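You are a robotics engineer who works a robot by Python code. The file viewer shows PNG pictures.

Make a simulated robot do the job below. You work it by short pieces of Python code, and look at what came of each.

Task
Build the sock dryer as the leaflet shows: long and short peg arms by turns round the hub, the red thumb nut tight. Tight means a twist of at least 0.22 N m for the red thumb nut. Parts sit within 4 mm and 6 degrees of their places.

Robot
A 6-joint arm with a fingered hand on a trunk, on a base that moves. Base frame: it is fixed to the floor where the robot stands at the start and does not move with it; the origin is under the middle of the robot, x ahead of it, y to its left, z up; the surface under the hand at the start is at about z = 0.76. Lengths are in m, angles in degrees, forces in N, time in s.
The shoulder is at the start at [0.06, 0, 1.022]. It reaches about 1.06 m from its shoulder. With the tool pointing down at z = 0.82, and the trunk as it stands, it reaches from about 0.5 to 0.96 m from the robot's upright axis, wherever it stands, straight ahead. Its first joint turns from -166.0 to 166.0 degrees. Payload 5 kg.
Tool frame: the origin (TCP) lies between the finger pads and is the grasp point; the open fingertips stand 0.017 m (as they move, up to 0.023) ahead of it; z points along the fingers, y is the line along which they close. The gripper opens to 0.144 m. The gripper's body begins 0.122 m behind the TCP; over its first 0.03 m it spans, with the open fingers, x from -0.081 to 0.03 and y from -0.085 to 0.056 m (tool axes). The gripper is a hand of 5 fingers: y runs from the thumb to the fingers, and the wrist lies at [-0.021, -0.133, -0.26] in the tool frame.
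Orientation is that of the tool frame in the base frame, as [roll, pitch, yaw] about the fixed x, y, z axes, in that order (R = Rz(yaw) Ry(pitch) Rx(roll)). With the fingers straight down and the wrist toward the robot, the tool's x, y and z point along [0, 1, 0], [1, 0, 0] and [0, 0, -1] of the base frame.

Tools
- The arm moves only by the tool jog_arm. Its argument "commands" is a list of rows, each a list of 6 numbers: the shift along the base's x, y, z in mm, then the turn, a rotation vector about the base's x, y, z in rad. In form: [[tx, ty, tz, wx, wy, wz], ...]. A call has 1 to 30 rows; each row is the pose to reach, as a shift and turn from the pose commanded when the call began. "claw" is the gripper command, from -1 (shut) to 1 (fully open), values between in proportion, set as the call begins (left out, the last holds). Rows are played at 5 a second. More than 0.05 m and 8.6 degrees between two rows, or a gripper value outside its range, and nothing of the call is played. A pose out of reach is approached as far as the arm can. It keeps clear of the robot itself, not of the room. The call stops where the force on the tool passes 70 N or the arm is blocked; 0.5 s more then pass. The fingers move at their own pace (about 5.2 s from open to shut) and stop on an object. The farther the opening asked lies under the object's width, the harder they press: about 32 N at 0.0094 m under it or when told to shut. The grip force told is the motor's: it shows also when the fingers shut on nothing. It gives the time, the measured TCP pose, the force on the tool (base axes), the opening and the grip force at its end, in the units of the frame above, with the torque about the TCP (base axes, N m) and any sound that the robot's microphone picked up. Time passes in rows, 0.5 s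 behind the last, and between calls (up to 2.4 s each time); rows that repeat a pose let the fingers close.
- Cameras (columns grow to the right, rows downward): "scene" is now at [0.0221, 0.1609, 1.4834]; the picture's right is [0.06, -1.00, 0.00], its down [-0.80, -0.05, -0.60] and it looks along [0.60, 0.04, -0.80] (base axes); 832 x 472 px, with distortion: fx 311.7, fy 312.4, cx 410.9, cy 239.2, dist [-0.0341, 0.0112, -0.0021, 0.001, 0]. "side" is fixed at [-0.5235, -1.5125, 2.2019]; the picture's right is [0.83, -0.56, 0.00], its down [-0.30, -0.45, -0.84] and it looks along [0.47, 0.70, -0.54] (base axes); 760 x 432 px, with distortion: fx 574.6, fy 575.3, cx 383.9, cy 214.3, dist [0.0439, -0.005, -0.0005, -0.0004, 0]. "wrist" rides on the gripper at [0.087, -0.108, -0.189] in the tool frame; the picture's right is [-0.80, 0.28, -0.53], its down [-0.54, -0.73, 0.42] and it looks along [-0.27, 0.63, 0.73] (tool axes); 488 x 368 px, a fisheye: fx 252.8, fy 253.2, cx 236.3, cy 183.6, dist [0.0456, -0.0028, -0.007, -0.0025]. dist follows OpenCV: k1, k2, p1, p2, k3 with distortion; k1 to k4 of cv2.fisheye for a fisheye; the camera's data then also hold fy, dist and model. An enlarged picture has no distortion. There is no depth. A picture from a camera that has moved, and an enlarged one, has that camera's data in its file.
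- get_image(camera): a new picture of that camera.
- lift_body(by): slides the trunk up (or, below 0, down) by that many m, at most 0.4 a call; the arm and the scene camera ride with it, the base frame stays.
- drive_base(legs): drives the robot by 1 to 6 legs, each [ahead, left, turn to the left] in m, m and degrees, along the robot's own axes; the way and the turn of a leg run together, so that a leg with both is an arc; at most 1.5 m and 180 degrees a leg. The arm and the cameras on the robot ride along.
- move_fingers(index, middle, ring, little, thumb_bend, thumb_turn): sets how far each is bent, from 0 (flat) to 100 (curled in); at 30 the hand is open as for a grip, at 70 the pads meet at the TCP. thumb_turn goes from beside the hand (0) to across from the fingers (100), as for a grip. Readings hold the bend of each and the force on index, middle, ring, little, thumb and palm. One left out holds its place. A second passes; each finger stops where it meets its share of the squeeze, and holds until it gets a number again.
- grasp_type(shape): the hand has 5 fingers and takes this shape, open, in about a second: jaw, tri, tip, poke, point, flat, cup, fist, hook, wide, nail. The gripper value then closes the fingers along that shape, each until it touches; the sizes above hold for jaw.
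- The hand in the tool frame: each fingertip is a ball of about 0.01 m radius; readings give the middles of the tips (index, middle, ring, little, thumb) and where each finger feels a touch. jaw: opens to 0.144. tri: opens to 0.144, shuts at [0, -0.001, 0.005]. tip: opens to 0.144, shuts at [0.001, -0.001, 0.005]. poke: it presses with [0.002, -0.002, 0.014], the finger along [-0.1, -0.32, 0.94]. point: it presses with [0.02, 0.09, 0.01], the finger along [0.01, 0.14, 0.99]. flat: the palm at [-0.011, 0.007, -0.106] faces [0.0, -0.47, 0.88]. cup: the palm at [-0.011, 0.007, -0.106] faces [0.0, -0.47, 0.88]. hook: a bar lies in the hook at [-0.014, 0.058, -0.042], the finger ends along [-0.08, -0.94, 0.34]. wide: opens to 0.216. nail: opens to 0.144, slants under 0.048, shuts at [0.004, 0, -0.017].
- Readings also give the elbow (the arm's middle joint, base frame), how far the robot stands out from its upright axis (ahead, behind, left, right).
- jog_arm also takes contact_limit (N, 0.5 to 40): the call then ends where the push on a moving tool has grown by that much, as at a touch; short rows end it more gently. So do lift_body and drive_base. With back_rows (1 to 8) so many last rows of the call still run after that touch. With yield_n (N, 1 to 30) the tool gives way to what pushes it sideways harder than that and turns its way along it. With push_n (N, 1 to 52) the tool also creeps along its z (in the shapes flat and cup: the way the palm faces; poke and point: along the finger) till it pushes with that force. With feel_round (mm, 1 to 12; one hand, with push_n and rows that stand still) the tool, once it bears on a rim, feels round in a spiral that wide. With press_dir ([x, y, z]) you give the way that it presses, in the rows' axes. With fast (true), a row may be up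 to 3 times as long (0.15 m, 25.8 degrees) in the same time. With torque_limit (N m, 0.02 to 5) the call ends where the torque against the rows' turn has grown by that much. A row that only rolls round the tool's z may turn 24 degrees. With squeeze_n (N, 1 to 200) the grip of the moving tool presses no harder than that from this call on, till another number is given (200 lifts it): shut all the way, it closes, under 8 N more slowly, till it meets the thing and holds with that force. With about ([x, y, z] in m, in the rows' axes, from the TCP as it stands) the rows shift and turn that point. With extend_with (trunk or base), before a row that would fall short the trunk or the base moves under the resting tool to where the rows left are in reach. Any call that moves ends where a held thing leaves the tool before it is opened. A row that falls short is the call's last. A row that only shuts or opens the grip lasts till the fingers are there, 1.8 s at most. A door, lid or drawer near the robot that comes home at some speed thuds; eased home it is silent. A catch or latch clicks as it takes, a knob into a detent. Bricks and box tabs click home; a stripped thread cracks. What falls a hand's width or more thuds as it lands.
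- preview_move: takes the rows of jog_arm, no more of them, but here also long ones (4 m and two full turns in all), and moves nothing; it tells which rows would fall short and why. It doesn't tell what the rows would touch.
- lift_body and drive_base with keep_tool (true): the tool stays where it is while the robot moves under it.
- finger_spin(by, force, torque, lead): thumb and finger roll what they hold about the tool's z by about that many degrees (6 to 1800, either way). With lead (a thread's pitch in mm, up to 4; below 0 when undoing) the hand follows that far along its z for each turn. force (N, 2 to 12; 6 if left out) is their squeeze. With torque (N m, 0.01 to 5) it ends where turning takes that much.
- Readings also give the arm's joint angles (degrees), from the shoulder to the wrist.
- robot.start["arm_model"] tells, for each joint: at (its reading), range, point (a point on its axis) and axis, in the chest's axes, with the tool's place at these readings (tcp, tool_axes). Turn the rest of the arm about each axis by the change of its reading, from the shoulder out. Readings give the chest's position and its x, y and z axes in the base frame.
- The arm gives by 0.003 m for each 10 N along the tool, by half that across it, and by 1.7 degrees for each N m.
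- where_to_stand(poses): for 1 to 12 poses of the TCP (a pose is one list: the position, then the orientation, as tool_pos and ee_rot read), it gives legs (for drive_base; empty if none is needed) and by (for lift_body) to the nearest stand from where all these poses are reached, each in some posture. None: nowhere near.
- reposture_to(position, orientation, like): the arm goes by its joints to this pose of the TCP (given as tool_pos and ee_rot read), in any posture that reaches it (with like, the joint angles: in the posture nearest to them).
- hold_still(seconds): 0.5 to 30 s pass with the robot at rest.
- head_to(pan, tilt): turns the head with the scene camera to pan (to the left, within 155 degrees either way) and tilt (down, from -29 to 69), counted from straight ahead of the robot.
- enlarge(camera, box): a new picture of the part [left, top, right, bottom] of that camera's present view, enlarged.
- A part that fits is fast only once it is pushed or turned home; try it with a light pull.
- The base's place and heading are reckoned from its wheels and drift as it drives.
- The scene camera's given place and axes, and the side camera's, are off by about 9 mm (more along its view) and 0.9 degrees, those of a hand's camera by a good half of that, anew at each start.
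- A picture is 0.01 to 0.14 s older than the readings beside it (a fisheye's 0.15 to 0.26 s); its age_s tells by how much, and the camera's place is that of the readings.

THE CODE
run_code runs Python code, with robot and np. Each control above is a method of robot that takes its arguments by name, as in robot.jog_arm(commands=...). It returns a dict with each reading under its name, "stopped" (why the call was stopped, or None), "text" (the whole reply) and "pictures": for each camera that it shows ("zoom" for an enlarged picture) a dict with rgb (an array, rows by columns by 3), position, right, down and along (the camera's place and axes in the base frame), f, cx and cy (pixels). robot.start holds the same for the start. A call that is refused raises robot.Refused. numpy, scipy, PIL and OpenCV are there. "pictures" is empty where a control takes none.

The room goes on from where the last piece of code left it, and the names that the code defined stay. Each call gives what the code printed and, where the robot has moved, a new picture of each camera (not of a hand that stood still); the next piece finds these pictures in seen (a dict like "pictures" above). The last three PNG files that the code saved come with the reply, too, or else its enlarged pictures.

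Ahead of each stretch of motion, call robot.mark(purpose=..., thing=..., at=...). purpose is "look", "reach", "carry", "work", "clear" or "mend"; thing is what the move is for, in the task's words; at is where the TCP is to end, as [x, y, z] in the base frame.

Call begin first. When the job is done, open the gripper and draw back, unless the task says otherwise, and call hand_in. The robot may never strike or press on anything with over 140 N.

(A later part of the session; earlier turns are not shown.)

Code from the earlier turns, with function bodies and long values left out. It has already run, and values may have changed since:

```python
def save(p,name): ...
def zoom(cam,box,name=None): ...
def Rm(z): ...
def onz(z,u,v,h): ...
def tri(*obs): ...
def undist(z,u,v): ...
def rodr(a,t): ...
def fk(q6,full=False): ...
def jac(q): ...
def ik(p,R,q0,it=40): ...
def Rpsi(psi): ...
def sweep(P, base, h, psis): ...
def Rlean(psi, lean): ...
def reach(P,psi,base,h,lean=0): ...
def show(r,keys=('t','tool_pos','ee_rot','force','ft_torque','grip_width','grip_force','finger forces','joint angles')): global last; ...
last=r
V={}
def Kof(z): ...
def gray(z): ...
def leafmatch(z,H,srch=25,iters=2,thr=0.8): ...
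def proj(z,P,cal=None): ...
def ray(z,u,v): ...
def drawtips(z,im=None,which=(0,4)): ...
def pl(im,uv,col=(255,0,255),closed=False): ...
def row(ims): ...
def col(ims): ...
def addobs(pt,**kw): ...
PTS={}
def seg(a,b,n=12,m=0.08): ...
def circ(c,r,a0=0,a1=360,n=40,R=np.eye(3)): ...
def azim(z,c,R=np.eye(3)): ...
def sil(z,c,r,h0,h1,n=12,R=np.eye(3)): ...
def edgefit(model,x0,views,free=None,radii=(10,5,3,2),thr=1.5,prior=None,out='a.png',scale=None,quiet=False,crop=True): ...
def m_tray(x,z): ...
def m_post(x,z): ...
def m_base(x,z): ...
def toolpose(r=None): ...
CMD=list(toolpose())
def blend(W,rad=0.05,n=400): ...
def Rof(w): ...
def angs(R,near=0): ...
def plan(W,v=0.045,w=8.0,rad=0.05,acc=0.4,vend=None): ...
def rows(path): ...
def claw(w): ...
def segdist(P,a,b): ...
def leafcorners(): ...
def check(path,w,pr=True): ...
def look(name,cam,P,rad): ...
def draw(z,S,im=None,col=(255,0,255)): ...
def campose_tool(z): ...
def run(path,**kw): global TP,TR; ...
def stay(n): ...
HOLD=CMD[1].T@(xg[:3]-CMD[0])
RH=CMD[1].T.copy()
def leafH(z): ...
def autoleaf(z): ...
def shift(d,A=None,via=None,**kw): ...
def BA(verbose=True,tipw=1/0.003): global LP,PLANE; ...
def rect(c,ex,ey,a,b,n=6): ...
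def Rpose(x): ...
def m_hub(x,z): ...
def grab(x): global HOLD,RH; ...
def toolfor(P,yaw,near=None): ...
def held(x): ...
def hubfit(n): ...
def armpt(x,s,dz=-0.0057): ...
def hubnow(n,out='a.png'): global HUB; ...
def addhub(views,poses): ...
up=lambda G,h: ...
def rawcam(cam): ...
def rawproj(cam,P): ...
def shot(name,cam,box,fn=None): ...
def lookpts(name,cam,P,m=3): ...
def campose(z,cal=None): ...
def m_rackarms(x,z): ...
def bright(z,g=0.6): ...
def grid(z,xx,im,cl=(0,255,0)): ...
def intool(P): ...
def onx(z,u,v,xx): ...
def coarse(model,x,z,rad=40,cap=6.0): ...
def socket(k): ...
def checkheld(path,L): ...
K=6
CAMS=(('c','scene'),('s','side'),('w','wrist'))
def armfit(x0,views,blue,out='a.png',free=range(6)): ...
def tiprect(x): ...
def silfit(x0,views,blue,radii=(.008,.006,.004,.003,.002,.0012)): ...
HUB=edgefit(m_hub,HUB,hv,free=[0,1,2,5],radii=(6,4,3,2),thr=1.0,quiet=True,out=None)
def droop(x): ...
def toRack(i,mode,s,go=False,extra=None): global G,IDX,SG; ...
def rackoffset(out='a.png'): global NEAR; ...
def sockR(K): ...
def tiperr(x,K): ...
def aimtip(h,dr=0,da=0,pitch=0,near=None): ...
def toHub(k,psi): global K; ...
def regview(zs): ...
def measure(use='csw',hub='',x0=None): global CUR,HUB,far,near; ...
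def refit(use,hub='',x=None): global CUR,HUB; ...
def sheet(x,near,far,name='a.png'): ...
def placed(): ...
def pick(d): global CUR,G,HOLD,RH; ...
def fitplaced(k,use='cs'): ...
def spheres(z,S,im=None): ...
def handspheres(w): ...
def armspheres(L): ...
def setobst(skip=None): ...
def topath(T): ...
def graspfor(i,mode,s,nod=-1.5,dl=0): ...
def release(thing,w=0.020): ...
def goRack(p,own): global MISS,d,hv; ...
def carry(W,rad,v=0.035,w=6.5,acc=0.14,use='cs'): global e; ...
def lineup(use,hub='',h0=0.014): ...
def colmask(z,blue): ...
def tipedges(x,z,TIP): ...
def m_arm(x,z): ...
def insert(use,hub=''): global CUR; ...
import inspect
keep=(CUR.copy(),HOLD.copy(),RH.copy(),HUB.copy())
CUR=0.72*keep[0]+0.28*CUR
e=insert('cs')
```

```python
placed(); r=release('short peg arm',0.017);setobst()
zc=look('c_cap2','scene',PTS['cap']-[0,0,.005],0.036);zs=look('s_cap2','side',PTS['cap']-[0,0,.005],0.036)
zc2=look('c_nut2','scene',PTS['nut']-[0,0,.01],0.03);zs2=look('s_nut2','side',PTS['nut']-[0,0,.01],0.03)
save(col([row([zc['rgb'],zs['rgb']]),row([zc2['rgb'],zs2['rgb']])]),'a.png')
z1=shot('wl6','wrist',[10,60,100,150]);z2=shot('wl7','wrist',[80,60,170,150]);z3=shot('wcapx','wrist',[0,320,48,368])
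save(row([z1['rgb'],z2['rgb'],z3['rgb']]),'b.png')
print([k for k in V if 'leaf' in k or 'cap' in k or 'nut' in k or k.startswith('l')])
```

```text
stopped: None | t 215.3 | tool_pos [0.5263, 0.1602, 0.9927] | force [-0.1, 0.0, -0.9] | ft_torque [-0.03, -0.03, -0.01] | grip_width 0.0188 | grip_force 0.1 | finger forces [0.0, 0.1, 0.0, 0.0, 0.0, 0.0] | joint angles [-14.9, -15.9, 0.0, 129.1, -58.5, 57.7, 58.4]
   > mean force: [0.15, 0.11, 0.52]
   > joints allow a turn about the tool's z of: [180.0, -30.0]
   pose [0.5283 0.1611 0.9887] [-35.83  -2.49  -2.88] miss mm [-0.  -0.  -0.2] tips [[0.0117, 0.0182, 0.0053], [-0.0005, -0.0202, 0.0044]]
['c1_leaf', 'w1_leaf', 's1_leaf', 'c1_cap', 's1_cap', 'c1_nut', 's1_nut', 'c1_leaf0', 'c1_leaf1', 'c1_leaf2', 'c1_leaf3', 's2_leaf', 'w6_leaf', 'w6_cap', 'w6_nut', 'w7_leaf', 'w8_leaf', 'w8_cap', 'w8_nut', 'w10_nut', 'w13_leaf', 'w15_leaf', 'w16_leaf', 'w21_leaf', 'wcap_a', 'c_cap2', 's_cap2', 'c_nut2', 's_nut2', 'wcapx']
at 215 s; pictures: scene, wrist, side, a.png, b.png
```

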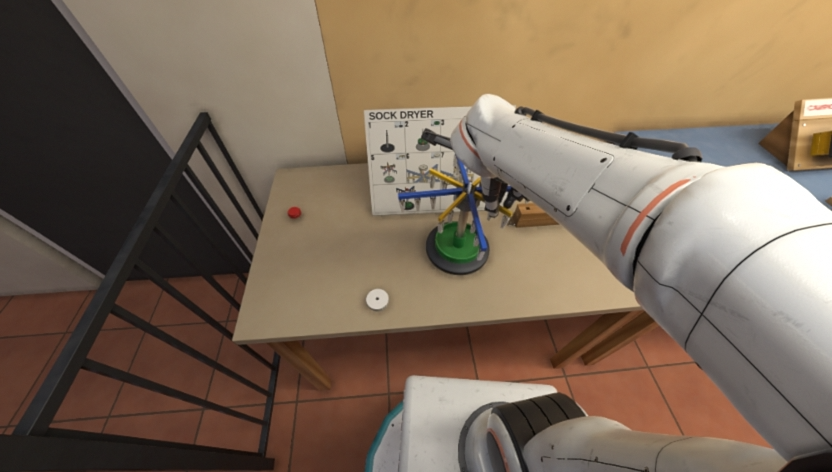

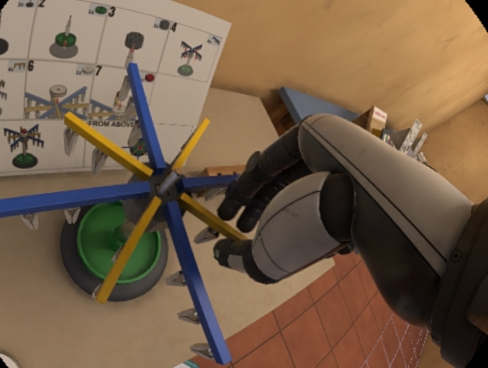

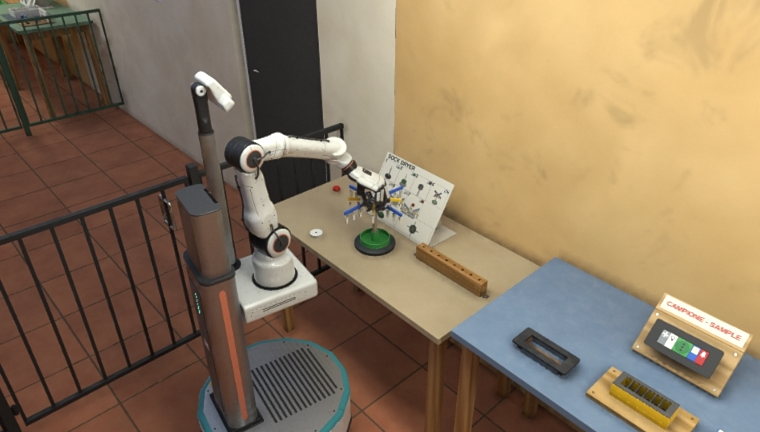

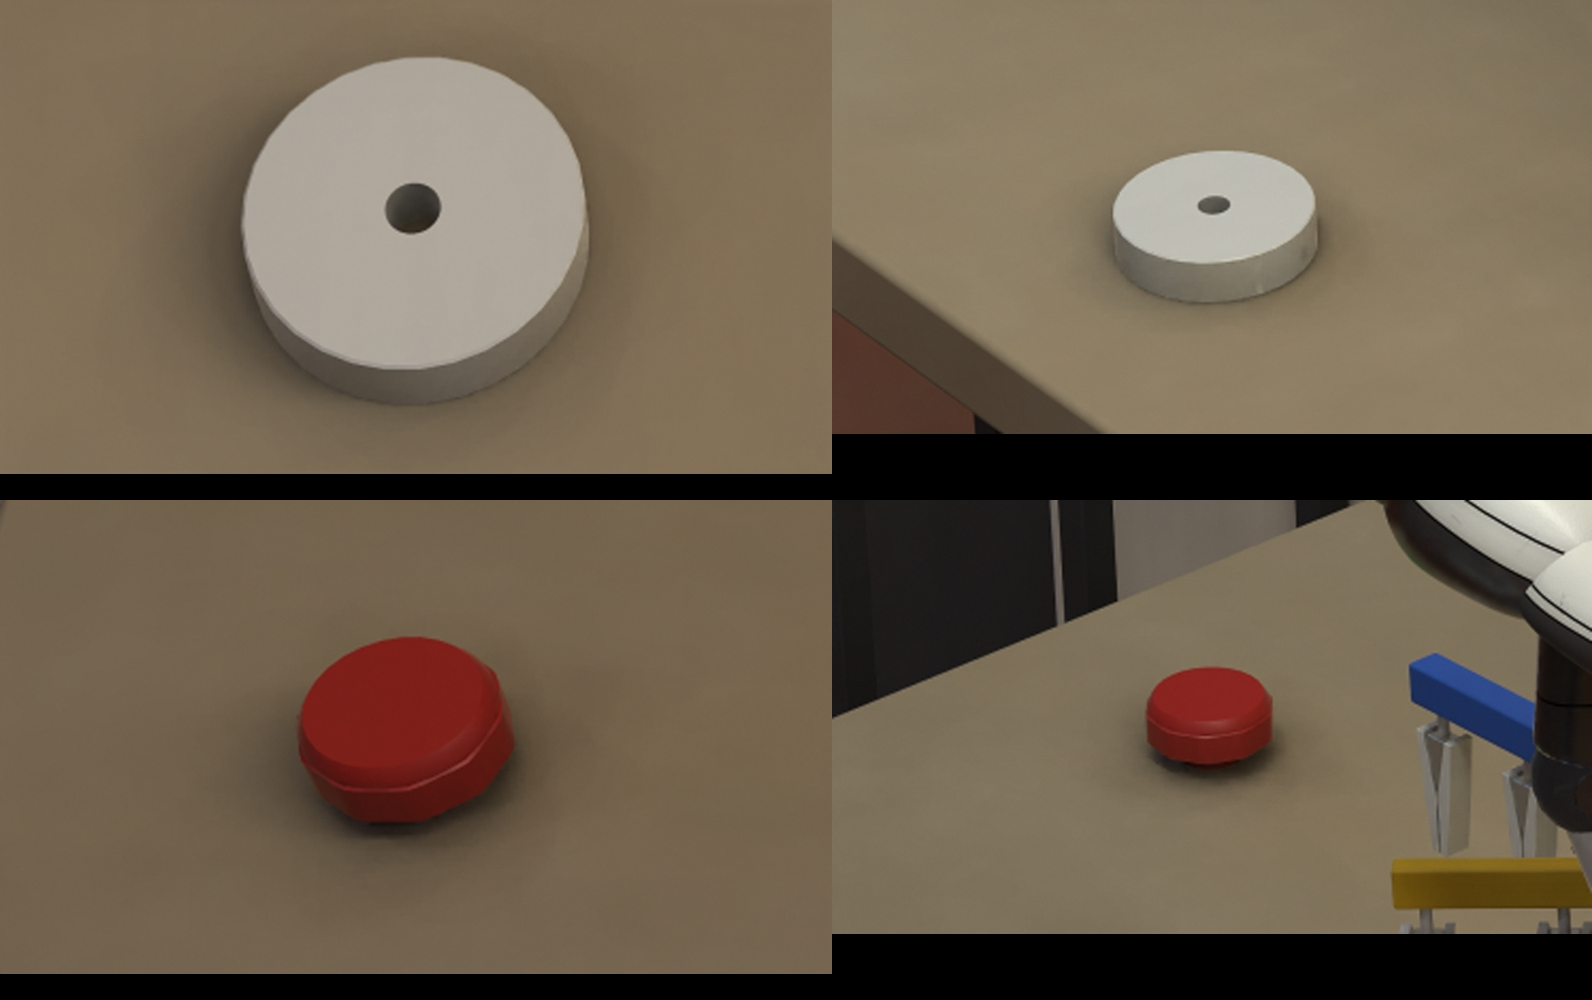

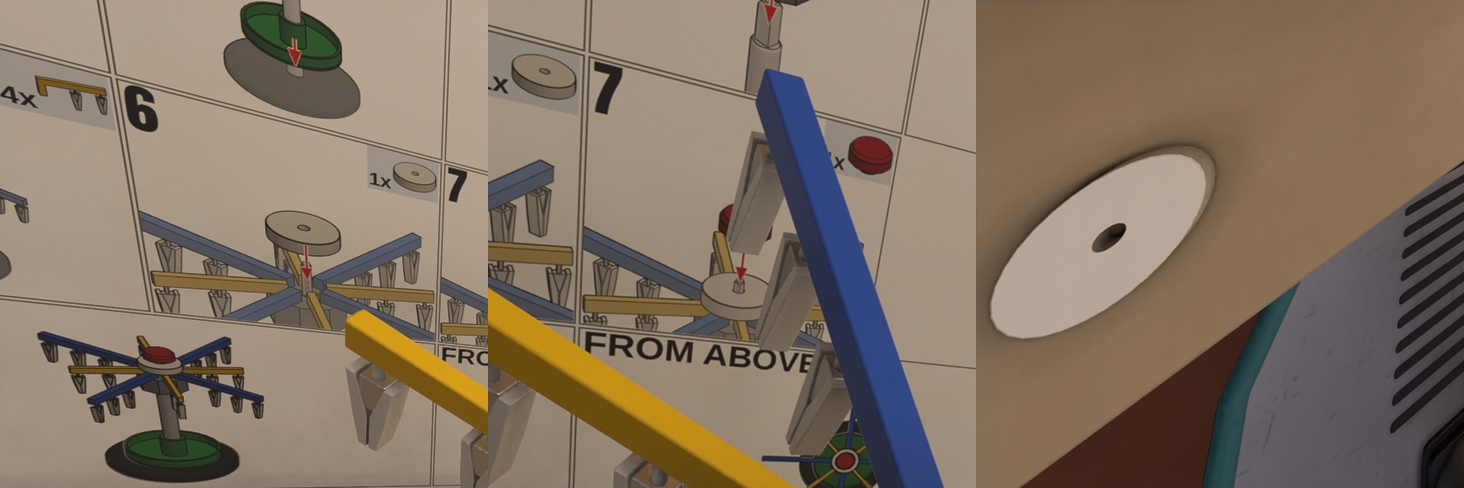

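```python
seenw=set()
for k,z in V.items():
    if 'tips' in z:
        t=tuple(np.array(z['tips'])[[0,1,4]].round(3).ravel())
        if t not in seenw: seenw.add(t);print(k,np.array(z['tips']).round(4).tolist())
print(last['text'])
```

```text
c1_leaf [[-0.0001, 0.0761, 0.0045], [-0.0128, -0.0042, -0.0608], [-0.0369, -0.0118, -0.0718], [-0.0521, -0.0137, -0.0805], [-0.0002, -0.0825, 0.0023]]
w2_tray [[0.0005, 0.0376, 0.0048], [-0.0118, -0.0058, -0.0663], [-0.0357, -0.0096, -0.078], [-0.0522, -0.0107, -0.0891], [0.0008, -0.0399, 0.0037]]
w4_tray [[0.0009, 0.0308, 0.0042], [-0.0118, -0.0058, -0.0663], [-0.0357, -0.0096, -0.078], [-0.0522, -0.0107, -0.0891], [0.0003, -0.0306, 0.0039]]
s5_tray [[0.0015, 0.0237, 0.0052], [-0.0116, -0.006, -0.0708], [-0.0348, -0.0093, -0.0822], [-0.0509, -0.0122, -0.0911], [0.0, -0.0241, 0.004]]
w6_leaf [[0.0015, 0.0237, 0.0052], [-0.0112, -0.0032, -0.0846], [-0.0355, -0.0066, -0.0927], [-0.0519, -0.007, -0.1009], [0.0, -0.0241, 0.004]]
c7_tray [[0.0015, 0.0237, 0.0052], [-0.0112, -0.0032, -0.0846], [-0.0355, -0.0066, -0.0927], [-0.0519, -0.007, -0.1009], [0.0014, -0.0241, 0.0038]]
w10_hub [[-0.0003, 0.0497, 0.0051], [-0.0128, -0.0048, -0.0672], [-0.0353, -0.0103, -0.079], [-0.0512, -0.0119, -0.088], [-0.0003, -0.05, 0.0039]]
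w11_hub [[-0.0005, 0.0362, 0.0046], [-0.0129, -0.0049, -0.0752], [-0.035, -0.0099, -0.0853], [-0.0505, -0.0111, -0.0948], [-0.0001, -0.0379, 0.0038]]
c12_hub [[0.0012, 0.0354, 0.0058], [-0.0129, -0.0026, -0.0838], [-0.0358, -0.0058, -0.0929], [-0.0516, -0.008, -0.0995], [-0.0001, -0.0379, 0.0038]]
c14_hub [[-0.0012, 0.0359, 0.0063], [-0.0129, -0.0026, -0.0838], [-0.0358, -0.0058, -0.0929], [-0.0516, -0.008, -0.0995], [0.0009, -0.0385, 0.0048]]
c15_hub [[-0.0009, 0.0363, 0.0054], [-0.0129, -0.0026, -0.0838], [-0.0358, -0.0058, -0.0929], [-0.0516, -0.008, -0.0995], [-0.0014, -0.038, 0.0032]]
c16_hub [[0.012, 0.0815, 0.0051], [-0.013, 0.0718, 0.0059], [-0.0347, -0.0096, -0.0778], [-0.0502, -0.0117, -0.0881], [0.0002, -0.0828, 0.0027]]
w17_rack [[0.0123, 0.0196, 0.0066], [-0.0126, 0.0202, 0.0059], [-0.0351, -0.0101, -0.078], [-0.0506, -0.0123, -0.0875], [-0.0005, -0.0206, 0.0044]]
w19_rack [[0.0124, 0.0127, 0.0055], [-0.012, 0.0121, 0.0053], [-0.0352, -0.0101, -0.0873], [-0.0513, -0.0112, -0.0946], [-0.0005, -0.0134, 0.0046]]
w23_rack [[0.0128, 0.0205, 0.0056], [-0.0117, 0.0198, 0.0058], [-0.0352, -0.0109, -0.0791], [-0.0515, -0.0117, -0.0879], [-0.0004, -0.021, 0.0028]]
c24_n [[0.0134, 0.0109, 0.0045], [-0.0105, 0.0109, 0.0068], [-0.0358, -0.005, -0.0933], [-0.0531, -0.0078, -0.0998], [0.0007, -0.0146, 0.004]]
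w27_rack [[0.0128, 0.0187, 0.0062], [-0.0131, 0.0191, 0.0053], [-0.035, -0.0111, -0.0793], [-0.051, -0.0122, -0.0877], [0.0, -0.0216, 0.0039]]
c28_n [[0.0121, 0.0093, 0.0059], [-0.0129, 0.0122, 0.0048], [-0.0353, -0.0058, -0.0926], [-0.0526, -0.0087, -0.0998], [0.0001, -0.0149, 0.0039]]
ck [[0.0113, 0.0206, 0.0059], [-0.0129, 0.0199, 0.0065], [-0.0362, -0.0101, -0.0775], [-0.0503, -0.0121, -0.0874], [0.0, -0.0226, 0.0034]]
sk [[0.0117, 0.0184, 0.0067], [-0.0121, 0.0182, 0.0055], [-0.0348, -0.0101, -0.0811], [-0.0524, -0.0104, -0.09], [-0.0001, -0.0197, 0.0045]]
c34_n [[0.012, 0.0096, 0.005], [-0.0115, 0.0115, 0.0049], [-0.035, -0.0059, -0.0934], [-0.0533, -0.0086, -0.0991], [0.0001, -0.0147, 0.0054]]
c36_n [[0.0132, 0.0111, 0.0056], [-0.0115, 0.0115, 0.0049], [-0.035, -0.0059, -0.0934], [-0.0533, -0.0086, -0.0991], [0.0001, -0.0147, 0.0054]]
w37_rack [[0.0135, 0.0185, 0.006], [-0.0123, 0.0193, 0.0062], [-0.0348, -0.0104, -0.0787], [-0.0515, -0.0112, -0.0879], [-0.0002, -0.0214, 0.0042]]
c38_n [[0.0129, 0.0091, 0.0052], [-0.0116, 0.0108, 0.0051], [-0.0359, -0.006, -0.0925], [-0.0528, -0.0081, -0.1001], [0.0007, -0.0119, 0.0044]]
c42_n [[0.0111, 0.0109, 0.0051], [-0.0133, 0.011, 0.0054], [-0.0357, -0.0057, -0.0925], [-0.0532, -0.0066, -0.1005], [0.0001, -0.012, 0.0048]]
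w45_rack [[0.0117, 0.0184, 0.0063], [-0.0137, 0.018, 0.0066], [-0.0349, -0.0102, -0.0784], [-0.0506, -0.0112, -0.0881], [-0.0002, -0.0194, 0.0043]]
c46_n [[0.0124, 0.0102, 0.0053], [-0.0116, 0.0097, 0.0054], [-0.0347, -0.0058, -0.0932], [-0.0515, -0.0068, -0.0998], [0.0005, -0.0137, 0.0038]]
w49_rack [[0.0124, 0.0183, 0.006], [-0.0121, 0.0192, 0.0063], [-0.0348, -0.0104, -0.078], [-0.0515, -0.0112, -0.0878], [-0.0002, -0.0197, 0.0042]]
c50_n [[0.0125, 0.0106, 0.0048], [-0.0119, 0.0111, 0.0058], [-0.0354, -0.0074, -0.0924], [-0.0518, -0.0082, -0.0997], [-0.0006, -0.0117, 0.0043]]
c53_n [[0.0125, 0.0106, 0.0048], [-0.0132, 0.011, 0.0062], [-0.0354, -0.0074, -0.0924], [-0.0518, -0.0082, -0.0997], [-0.0006, -0.0117, 0.0043]]
c_cap2 [[0.0117, 0.0182, 0.0053], [-0.0131, 0.0177, 0.0058], [-0.0361, -0.0104, -0.0815], [-0.052, -0.0113, -0.088], [-0.0005, -0.0202, 0.0044]]
t: 215.3
tool_pos: [0.5263, 0.1602, 0.9927]
ee_rot: [177.1, 2.5, 54.2]
force: [-0.1, 0.0, -0.9]
mean force: [0.15, 0.11, 0.52]
ft_torque: [-0.03, -0.03, -0.01]
grip_width: 0.0188
grip_force: 0.1
shape: tri
bend: [65.0, 66.0, 97.0, 97.0, 65.0, 100.0]
finger forces: [0.0, 0.1, 0.0, 0.0, 0.0, 0.0]
fingertips: [[0.0117, 0.0182, 0.0053], [-0.0131, 0.0177, 0.0058], [-0.0361, -0.0104, -0.0815], [-0.052, -0.0113, -0.088], [-0.0005, -0.0202, 0.0044]]
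joint angles: [-14.9, -15.9, 0.0, 129.1, -58.5, 57.7, 58.4]
elbow: [0.0256, 0.1365, 1.3699]
joints allow a turn about the tool's z of: [180.0, -30.0]
trunk travel left (down, up): [-0.431, 0.159]
robot x, y, heading: [0.0205, 0.1493, -0.1]
stands out: [0.569, 0.319, 0.319, 0.319]
chest position: [0.0202, 0.1495, 1.0217]
chest axes: [[1.0, 0.0007, -0.0003], [-0.0007, 1.0, -0.0005], [0.0003, 0.0005, 1.0]]
head pan, tilt: [3.5, 53.1]
at 215 s; pictures: none, as the robot has not moved
```

```python
def ring(c,R,r,h,a0,a1,n):
    a=np.linspace(a0,a1,n);P=np.c_[r*np.cos(a),r*np.sin(a),np.full(n,h)];t=np.c_[-np.sin(a),np.cos(a),np.zeros(n)]
    return np.c_[c+P@R.T,t@R.T]
def vline(c,R,r,a,h0,h1,n):
    h=np.linspace(h0,h1,n);P=np.c_[np.full(n,r*np.cos(a)),np.full(n,r*np.sin(a)),h];return np.c_[c+P@R.T,np.tile(R[:,2],(n,1))]
def m_cap(x,z):
    # x: top centre, tilt2, yaw, R, thick, hole r
    c=x[:3];R=Rpose(x);o=R.T@(campose(z)[0]-c);a=np.arctan2(o[1],o[0]);r,t,h=x[6:9]
    return np.vstack([ring(c,R,r-.0001,-.0001,a,a+2*np.pi*(1-1/72),72),ring(c,R,r-.0001,-t,a-1.4,a+1.4,32),ring(c,R,h,0,a,a+2*np.pi*(1-1/24),24),vline(c,R,r,a+np.pi/2,-.002,-t+.002,4),vline(c,R,r,a-np.pi/2,-.002,-t+.002,4)])
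xcap=np.r_[PTS['cap'],0,0,0,0.0275,0.0125,0.0045]
vs=[V['c_cap2'],V['s_cap2']]
xcap=edgefit(m_cap,xcap,vs,free=[0,1,2,6,7,8],radii=(14,8,5,3,2),thr=1.0,out='a.png')
x2=edgefit(m_cap,xcap,[V['wcapx'],V['w6_cap'],V['w8_cap'],V['wcap_a']],free=[0,1],radii=(14,8,5,3,2),thr=1.0,out='b.png')
for k in ['wcapx','w6_cap','w8_cap','wcap_a','c_cap2','s_cap2']:
    x0=xcap.copy();x0[:3]+=coarse(m_cap,x0,V[k],rad=30);x0[:3]=onz(V[k],*proj(V[k],x0[:3]),xcap[2])
    x2=edgefit(m_cap,x0,[V[k]],free=[0,1,6,7,8],radii=(8,5,3,2),thr=1.0,out=None,quiet=True);print(k,((x2-xcap)[:3]*1000).round(1),x2[6:]*1000)
```

```text
fit [0.3945 0.427  0.7714 0.     0.     0.     0.028  0.0131 0.0046] n [136, 135] med 0.54 sd*1e3 [0.04 0.03 0.07 0.02 0.1  0.07]
fit [0.3938 0.4265 0.7714 0.     0.     0.     0.028  0.0131 0.0046] n [112, 77, 123, 134] med 0.76 sd*1e3 [0.02 0.03]
wcapx [ 0.3 -0.8  0. ] [27.9045 12.7561  4.4268]
w6_cap [-0.9  0.4  0. ] [28.0821 12.9927  4.4836]
w8_cap [-0.5 -0.7  0. ] [28.1038 13.118   4.4617]
wcap_a [-0.8 -0.4  0. ] [28.0488 12.9521  4.484 ]
c_cap2 [ 0. -0.  0.] [28.0369 12.9221  4.4976]
s_cap2 [-0.5 -0.1  0. ] [28.0931 13.0167  4.3936]
at 215 s; pictures: a.png, b.png
```

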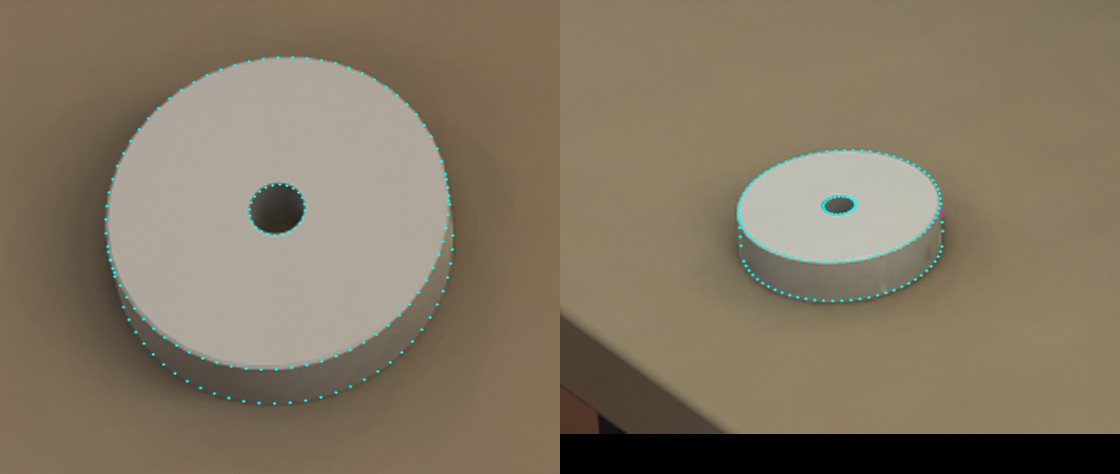

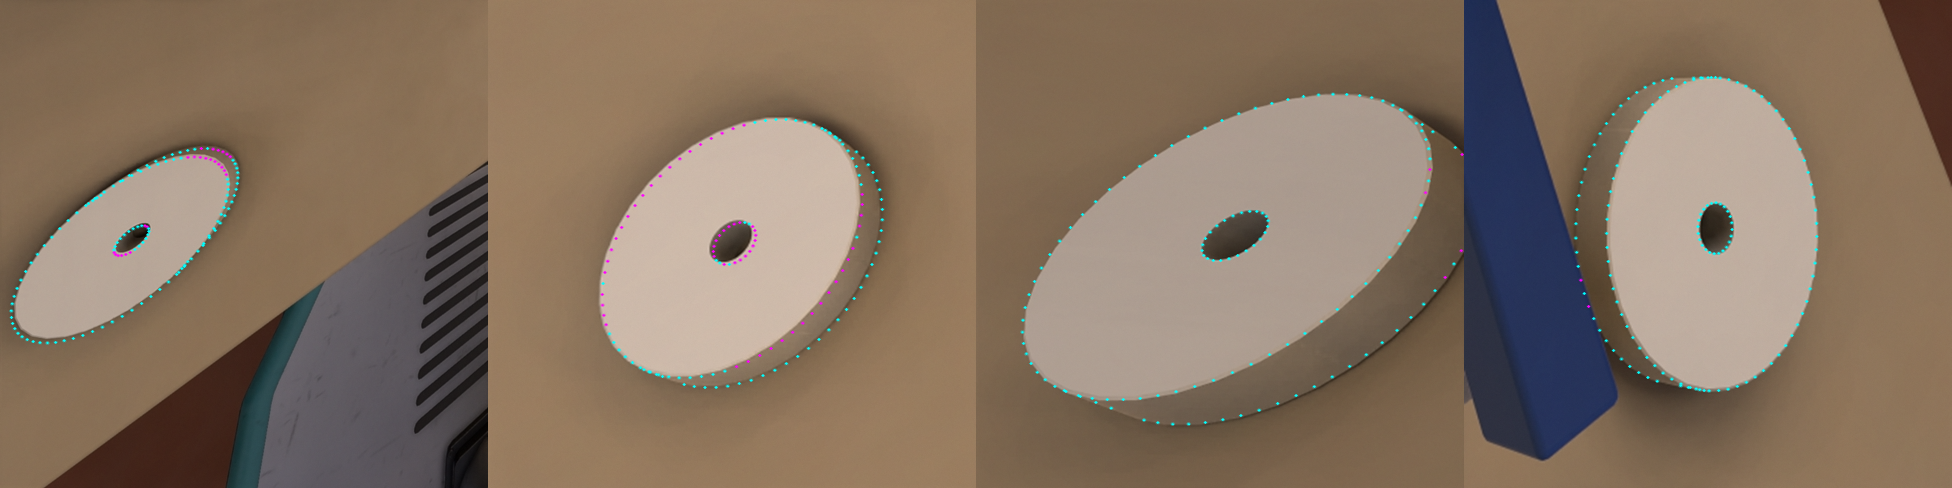

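```python
xcap[6:9]=[0.028,0.013,0.0045];xcap[:2]=[0.3941,0.4267]
a0=angs(CMD[1]);print(a0)
for psi in (-36,-25,-15):
    A=[psi,0,-1.2];G=np.r_[xcap[:2],0.7584+0.0153,A]
    W=[[*(CMD[0]+[0,0,.065]),*a0],[*G[:2],1.05,*A],up(G,0.06),up(G,0.012)]
    p=plan(W,v=0.045,w=8,rad=0.09,acc=0.3);b,Q=check(p,0.068);print(robot.preview_move(commands=rows(p))['text'].split('\n')[0])
print(np.array([q[0] for q in p]).round(3))
```

```text
[-35.8349  -2.4929  -2.8759]
rows 15 clear {'post': (41, 2, 12), 'table': (11, 14, 0), 'hub': (37, 0, 12), 'p6': (5, 0, 12), 'p6_0': (16, 0, 12), 'p6_1': (29, 0, 30), 'p6_2': (45, 0, 30), 'p4': (9, 0, 0), 'p4_0': (17, 0, 0), 'p4_1': (30, 0, 0), 'p4_2': (57, 0, 0), 'p0': (66, 2, 12), 'p2': (59, 3, 12), 'p1': (69, 3, 12), 'p3': (48, 4, 12), 'p3_0': (61, 4, 12), 'p3_1': (63, 5, 27), 'p7': (50, 0, 13), 'p7_0': (57, 0, 13), 'p7_1': (71, 0, 15), 'p5': (29, 0, 12), 'p5_0': (35, 0, 12), 'p5_1': (37, 0, 27)} q end [-61.  14. 131. -67.  62. 118.] max dq [7.5 4.7 3.4 2.5 7.  7.4] err 0.0 min sv 0.102
every row is in reach
rows 15 clear {'post': (40, 2, 12), 'table': (11, 14, 0), 'hub': (37, 0, 12), 'p6': (5, 0, 12), 'p6_0': (16, 0, 12), 'p6_1': (29, 0, 30), 'p6_2': (45, 0, 30), 'p4': (10, 0, 0), 'p4_0': (17, 0, 0), 'p4_1': (30, 0, 0), 'p4_2': (57, 0, 0), 'p0': (65, 2, 12), 'p2': (58, 3, 12), 'p2_2': (74, 10, 34), 'p1': (68, 3, 12), 'p3': (48, 4, 12), 'p3_0': (61, 4, 12), 'p3_1': (63, 5, 27), 'p7': (50, 0, 13), 'p7_0': (57, 0, 13), 'p7_1': (71, 0, 15), 'p5': (29, 0, 12), 'p5_0': (35, 0, 12), 'p5_1': (37, 0, 27)} q end [-60.  11. 136. -72.  55. 116.] max dq [7.3 5.  3.6 2.3 6.2 8.2] err 0.0 min sv 0.102
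every row is in reach
rows 15 clear {'post': (39, 2, 12), 'table': (11, 14, 0), 'hub': (37, 0, 12), 'p6': (5, 0, 12), 'p6_0': (16, 0, 12), 'p6_1': (29, 0, 30), 'p6_2': (45, 0, 30), 'p4': (10, 0, 0), 'p4_0': (17, 0, 0), 'p4_1': (30, 0, 0), 'p4_2': (57, 0, 0), 'p0': (64, 2, 12), 'p2': (58, 3, 12), 'p2_2': (69, 10, 34), 'p1': (67, 3, 12), 'p3': (48, 4, 12), 'p3_0': (61, 4, 12), 'p3_1': (63, 5, 27), 'p7': (50, 0, 13), 'p7_0': (57, 0, 13), 'p7_1': (71, 0, 15), 'p5': (29, 0, 12), 'p5_0': (35, 0, 12), 'p5_1': (37, 0, 27)} q end [-59.   8. 140. -77.  48. 115.] max dq [7.  5.3 3.9 4.  6.1 9.3] err 0.0 min sv 0.088
every row is in reach
[[0.528 0.162 1.002]
 [0.523 0.171 1.027]
 [0.508 0.201 1.047]
 [0.488 0.241 1.053]
 [0.468 0.281 1.052]
 [0.448 0.321 1.051]
 [0.427 0.361 1.05 ]
 [0.408 0.398 1.036]
 [0.397 0.422 1.   ]
 [0.394 0.427 0.956]
 [0.394 0.427 0.911]
 [0.394 0.427 0.866]
 [0.394 0.427 0.826]
 [0.394 0.427 0.799]
 [0.394 0.427 0.786]]
at 215 s; pictures: scene, wrist, side
```

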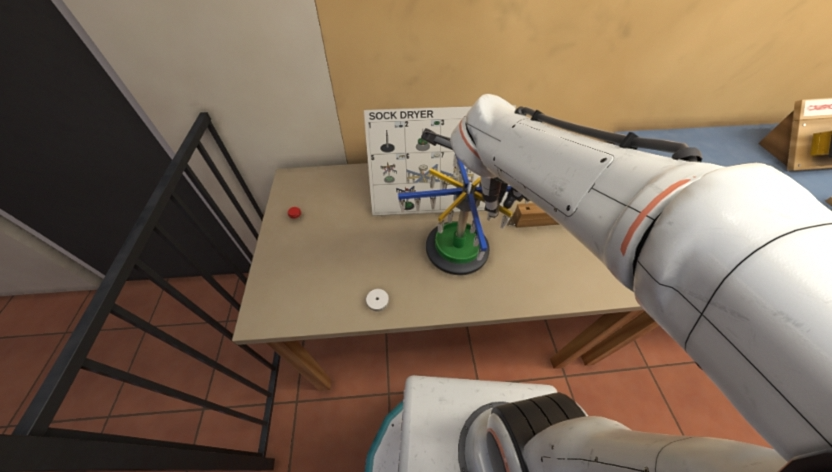

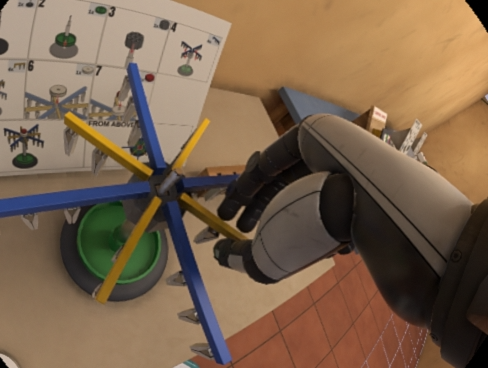

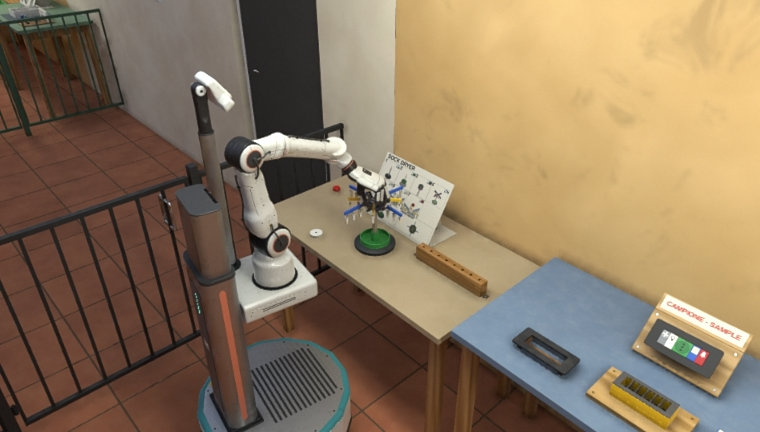

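```python
A=[-32,0,-1.2];G=np.r_[xcap[:2],0.7584+0.0153,A]
W=[[*(CMD[0]+[0,0,.068]),*a0],[*G[:2],1.05,*A],up(G,0.06),up(G,0.012)]
p=plan(W,v=0.042,w=8,rad=[0.04,0.12,0.02],acc=0.22);b,Q=check(p,0.068)
robot.mark(purpose='reach',thing='white cap',at=G[:3].tolist())
r=run(p+p[-1:],claw=claw(0.068));MISS=CMD[0]-p[-1][0];print(r['fingertips'])
vs=[look('%s_cap3'%k,c,xcap[:3]+[0,0,.004],0.055) for k,c in CAMS]
save(row([drawtips(z,draw(z,m_cap(xcap,z)),(0,1,4)) for z in vs]),'a.png')
```

```text
rows 17 clear {'post': (43, 4, 12), 'table': (11, 16, 0), 'hub': (37, 0, 12), 'p6': (3, 0, 12), 'p6_0': (13, 0, 12), 'p6_1': (26, 0, 30), 'p6_2': (43, 0, 30), 'p4': (9, 0, 0), 'p4_0': (16, 0, 0), 'p4_1': (29, 0, 0), 'p4_2': (57, 0, 0), 'p0': (69, 0, 12), 'p2': (61, 4, 12), 'p2_2': (79, 11, 34), 'p1': (70, 4, 12), 'p3': (49, 5, 12), 'p3_0': (63, 5, 12), 'p3_1': (64, 6, 27), 'p7': (50, 0, 13), 'p7_0': (56, 0, 13), 'p7_1': (70, 0, 15), 'p5': (28, 0, 0), 'p5_0': (33, 0, 0), 'p5_1': (37, 0, 27)} q end [-61.  13. 133. -69.  60. 117.] max dq [6.9 4.3 3.1 2.2 5.8 7. ] err 0.1 min sv 0.102
stopped: None | t 219.2 | tool_pos [0.393, 0.4257, 0.789] | force [0.1, 0.1, 1.1] | ft_torque [0.04, 0.01, 0.0] | grip_width 0.0673 | grip_force 0.1 | finger forces [0.1, 0.0, 0.1, 0.0, 0.0, 0.1] | joint angles [-60.8, 11.5, 0.0, 133.4, -68.5, 60.1, 116.7]
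   > joints allow a turn about the tool's z of: [140.0, -40.0]
   pose [0.3944 0.4256 0.7874] [-32.11   0.07  -1.38] miss mm [ 0.3 -1.1  1.7] tips [[0.0115, 0.0434, 0.006], [0.0001, -0.0459, 0.0036]]
[[0.0115, 0.0434, 0.006], [-0.0133, 0.044, 0.0055], [-0.0349, -0.0105, -0.0789], [-0.0509, -0.0118, -0.088], [0.0001, -0.0459, 0.0036]]
at 219 s; pictures: scene, wrist, side
```

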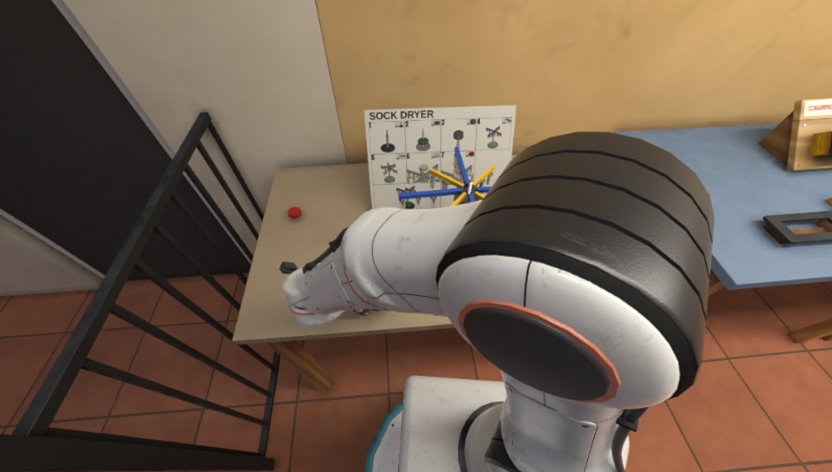

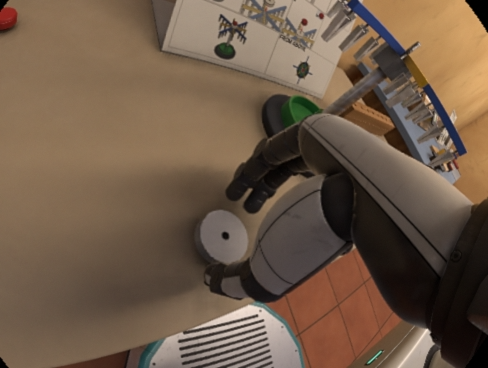

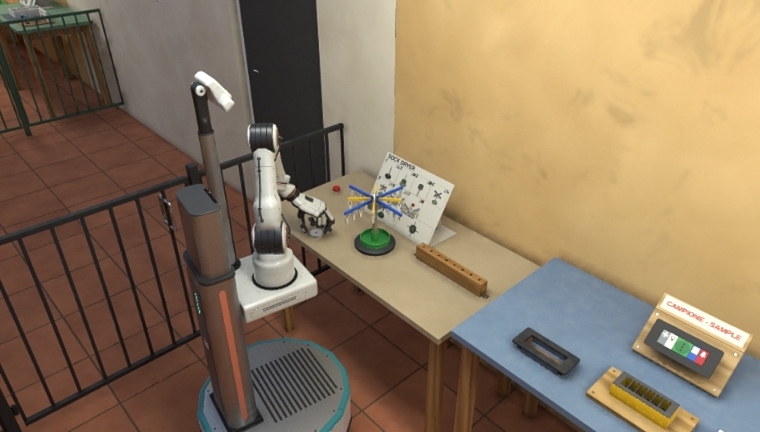

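```python
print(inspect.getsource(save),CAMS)
vs=[look('%s_cap3'%k,c,xcap[:3]+[0,0,.004],0.055) for k,c in CAMS]
z=vs[2];x0=xcap.copy();x0[:3]+=coarse(m_cap,x0,z,rad=30)
xw=edgefit(m_cap,x0,[z],free=[0,1,2],radii=(8,5,3,2),thr=1.0,out=None);print('wrist sees cap off',((xw-xcap)[:3]*1000).round(1),'in tool',intool(xw[:3]))
save(row([drawtips(z,draw(z,m_cap(xcap,z)),(0,1,4)) for z in vs[1:]]),'c.png')
```

```text
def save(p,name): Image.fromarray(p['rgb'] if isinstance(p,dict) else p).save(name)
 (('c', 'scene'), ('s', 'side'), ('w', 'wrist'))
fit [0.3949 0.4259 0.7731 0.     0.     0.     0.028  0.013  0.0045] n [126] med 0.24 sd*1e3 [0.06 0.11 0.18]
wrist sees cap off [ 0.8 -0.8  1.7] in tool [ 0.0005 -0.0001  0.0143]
at 219 s; pictures: c.png
```

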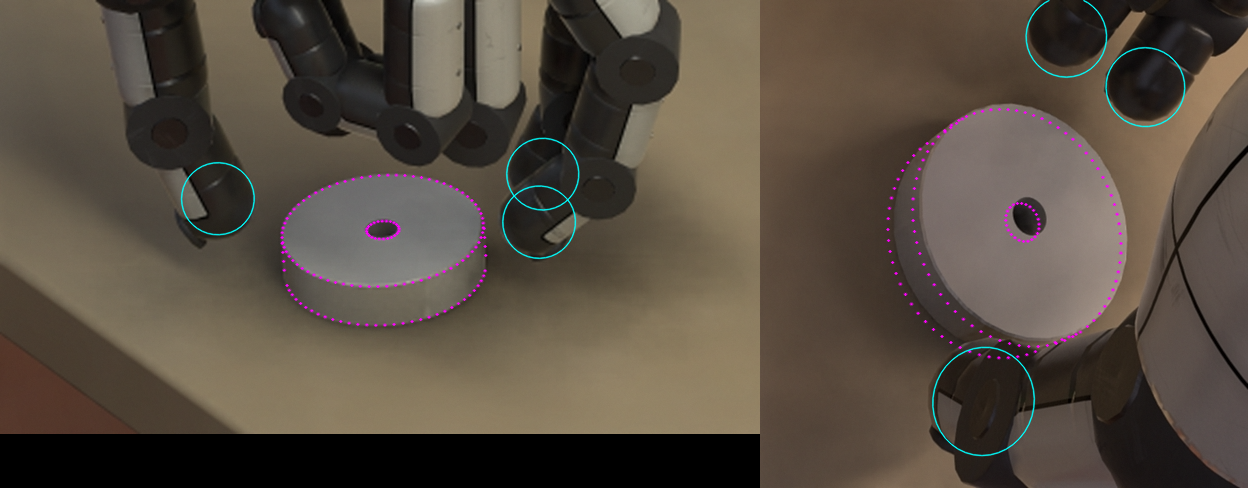

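```python
R_=Rof([-32.1,0,-1.3]);P0=CMD[0].copy()
p=[(P0+[0.0003,0.0004,-h/1000],R_) for h in (4,8,10.2,11.4,12.3,13.1,13.9,14.7)]
r=run(p,contact_limit=2.0)
z=look('w_cap4','wrist',xcap[:3],0.055);x0=xcap.copy();x0[:3]+=coarse(m_cap,x0,z,rad=30)
xw=edgefit(m_cap,x0,[z],free=[0,1,2],radii=(8,5,3,2),thr=1.0,out=None);print('wrist sees cap off',((xw-xcap)[:3]*1000).round(1),'in tool',intool(xw[:3]))
zs=look('s_cap4','side',xcap[:3],0.055)
save(row([drawtips(z,draw(z,m_cap(xcap,z)),(0,1,4)) for z in (zs,z)]),'d.png')
```

```text
stopped: stopped in row 6: the force on the tool changed by as much as was asked; the commanded pose now lies on the row's line, as far along as the tool got | t 221.0 | tool_pos [0.3948, 0.4266, 0.777] | force [0.6, -0.7, 1.2] | ft_torque [0.03, 0.0, 0.04] | grip_width 0.0688 | grip_force 0.1 | finger forces [0.0, 0.0, 0.0, 0.0, 0.0, 0.1] | joint angles [-60.7, 13.3, 0.0, 133.3, -69.3, 58.8, 118.7]
   > joints allow a turn about the tool's z of: [140.0, -40.0]
   > stopped in row 6: the force on the tool changed by as much as was asked; the commanded pose now lies on the row's line, as far along as the tool got
   pose [0.3946 0.4259 0.7767] [-32.15   0.08  -1.25] miss mm [-0.1 -0.1  3.9] tips [[0.0115, 0.0434, 0.006], [0.0001, -0.0459, 0.0036]]
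fit [0.3939 0.4257 0.7734 0.     0.     0.     0.028  0.013  0.0045] n [126] med 0.28 sd*1e3 [0.07 0.12 0.2 ]
wrist sees cap off [-0.2 -1.   2. ] in tool [-0.0005 -0.0005  0.0033]
at 221 s; pictures: scene, wrist, side, d.png
```

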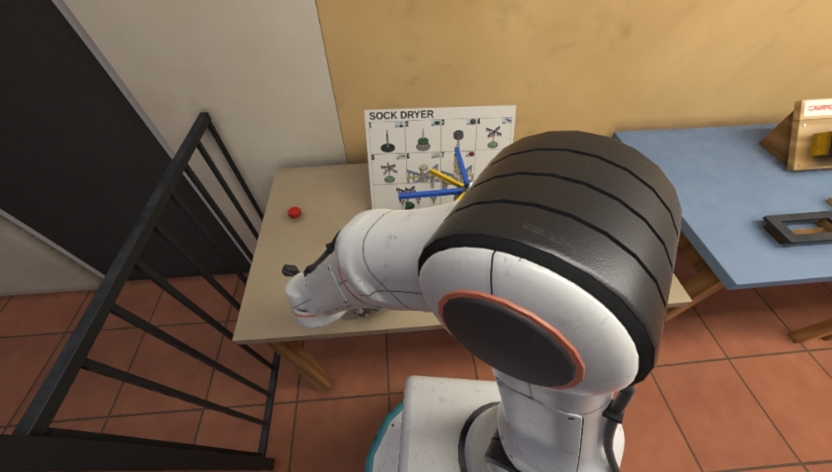

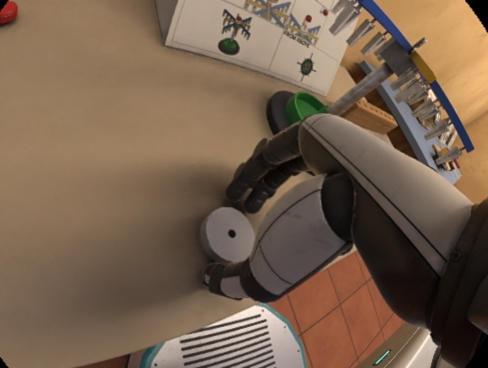

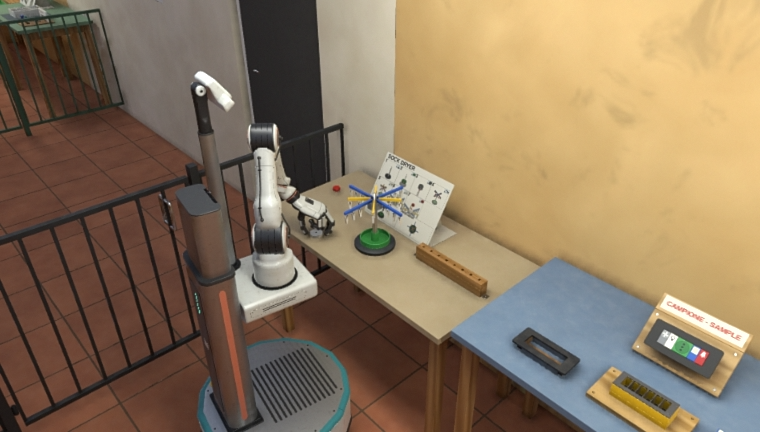

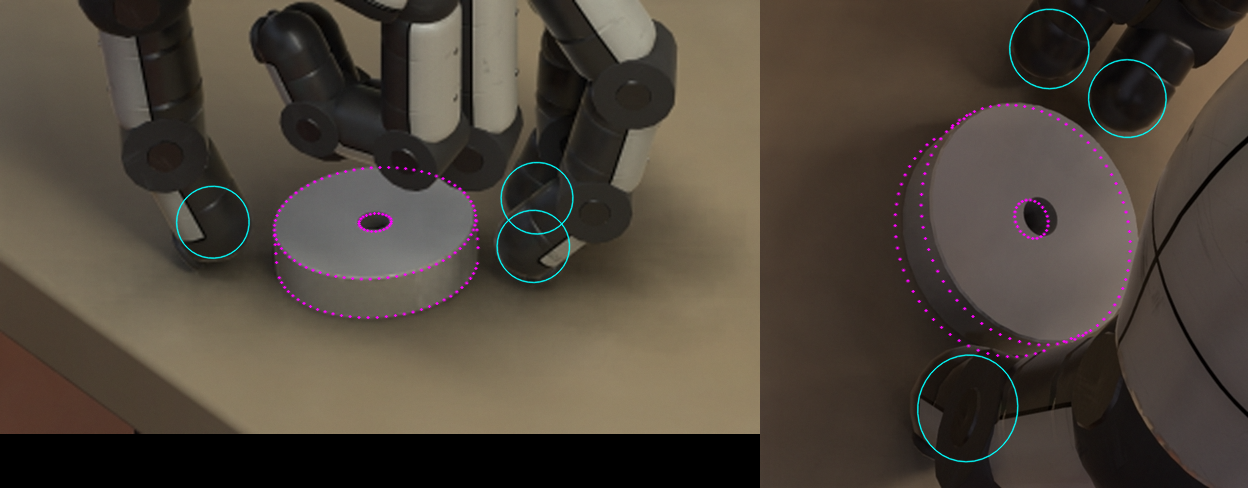

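```python
P0=CMD[0].copy();p=[(P0+[0,0,-h/1000],CMD[1]) for h in (1.2,2.0)]
r=run(p)
z=look('w_cap4','wrist',xcap[:3],0.055);x0=xcap.copy();x0[:3]+=coarse(m_cap,x0,z,rad=30)
xw=edgefit(m_cap,x0,[z],free=[0,1,2],radii=(8,5,3,2),thr=1.0,out=None);print('wrist sees cap off',((xw-xcap)[:3]*1000).round(1),'in tool',intool(xw[:3]))
zs=look('s_cap4','side',xcap[:3],0.055)
save(row([drawtips(z,draw(z,m_cap(xcap,z)),(0,1,4)) for z in (zs,z)]),'e.png')
```

```text
stopped: None | t 221.7 | tool_pos [0.3944, 0.4269, 0.7766] | force [0.0, -0.6, 4.7] | ft_torque [0.15, 0.21, 0.01] | grip_width 0.0684 | grip_force 0.1 | finger forces [0.0, 0.0, 0.0, 0.1, 5.4, 0.0] | joint angles [-60.6, 13.2, 0.0, 133.3, -69.1, 58.5, 118.7]
   > touch: [-, -, -, -, [0.0059, -0.051, 0.0169]]
   > joints allow a turn about the tool's z of: [140.0, -40.0]
   pose [0.394  0.4282 0.7747] [-32.19   0.09  -1.  ] miss mm [-0.6  2.3  0. ] tips [[0.0115, 0.0434, 0.006], [-0.0003, -0.0447, 0.0041]]
fit [0.3938 0.4278 0.7719 0.     0.     0.     0.028  0.013  0.0045] n [128] med 0.27 sd*1e3 [0.06 0.12 0.2 ]
wrist sees cap off [-0.3  1.1  0.5] in tool [-0.0005  0.      0.0028]
at 222 s; pictures: scene, wrist, side, e.png
```

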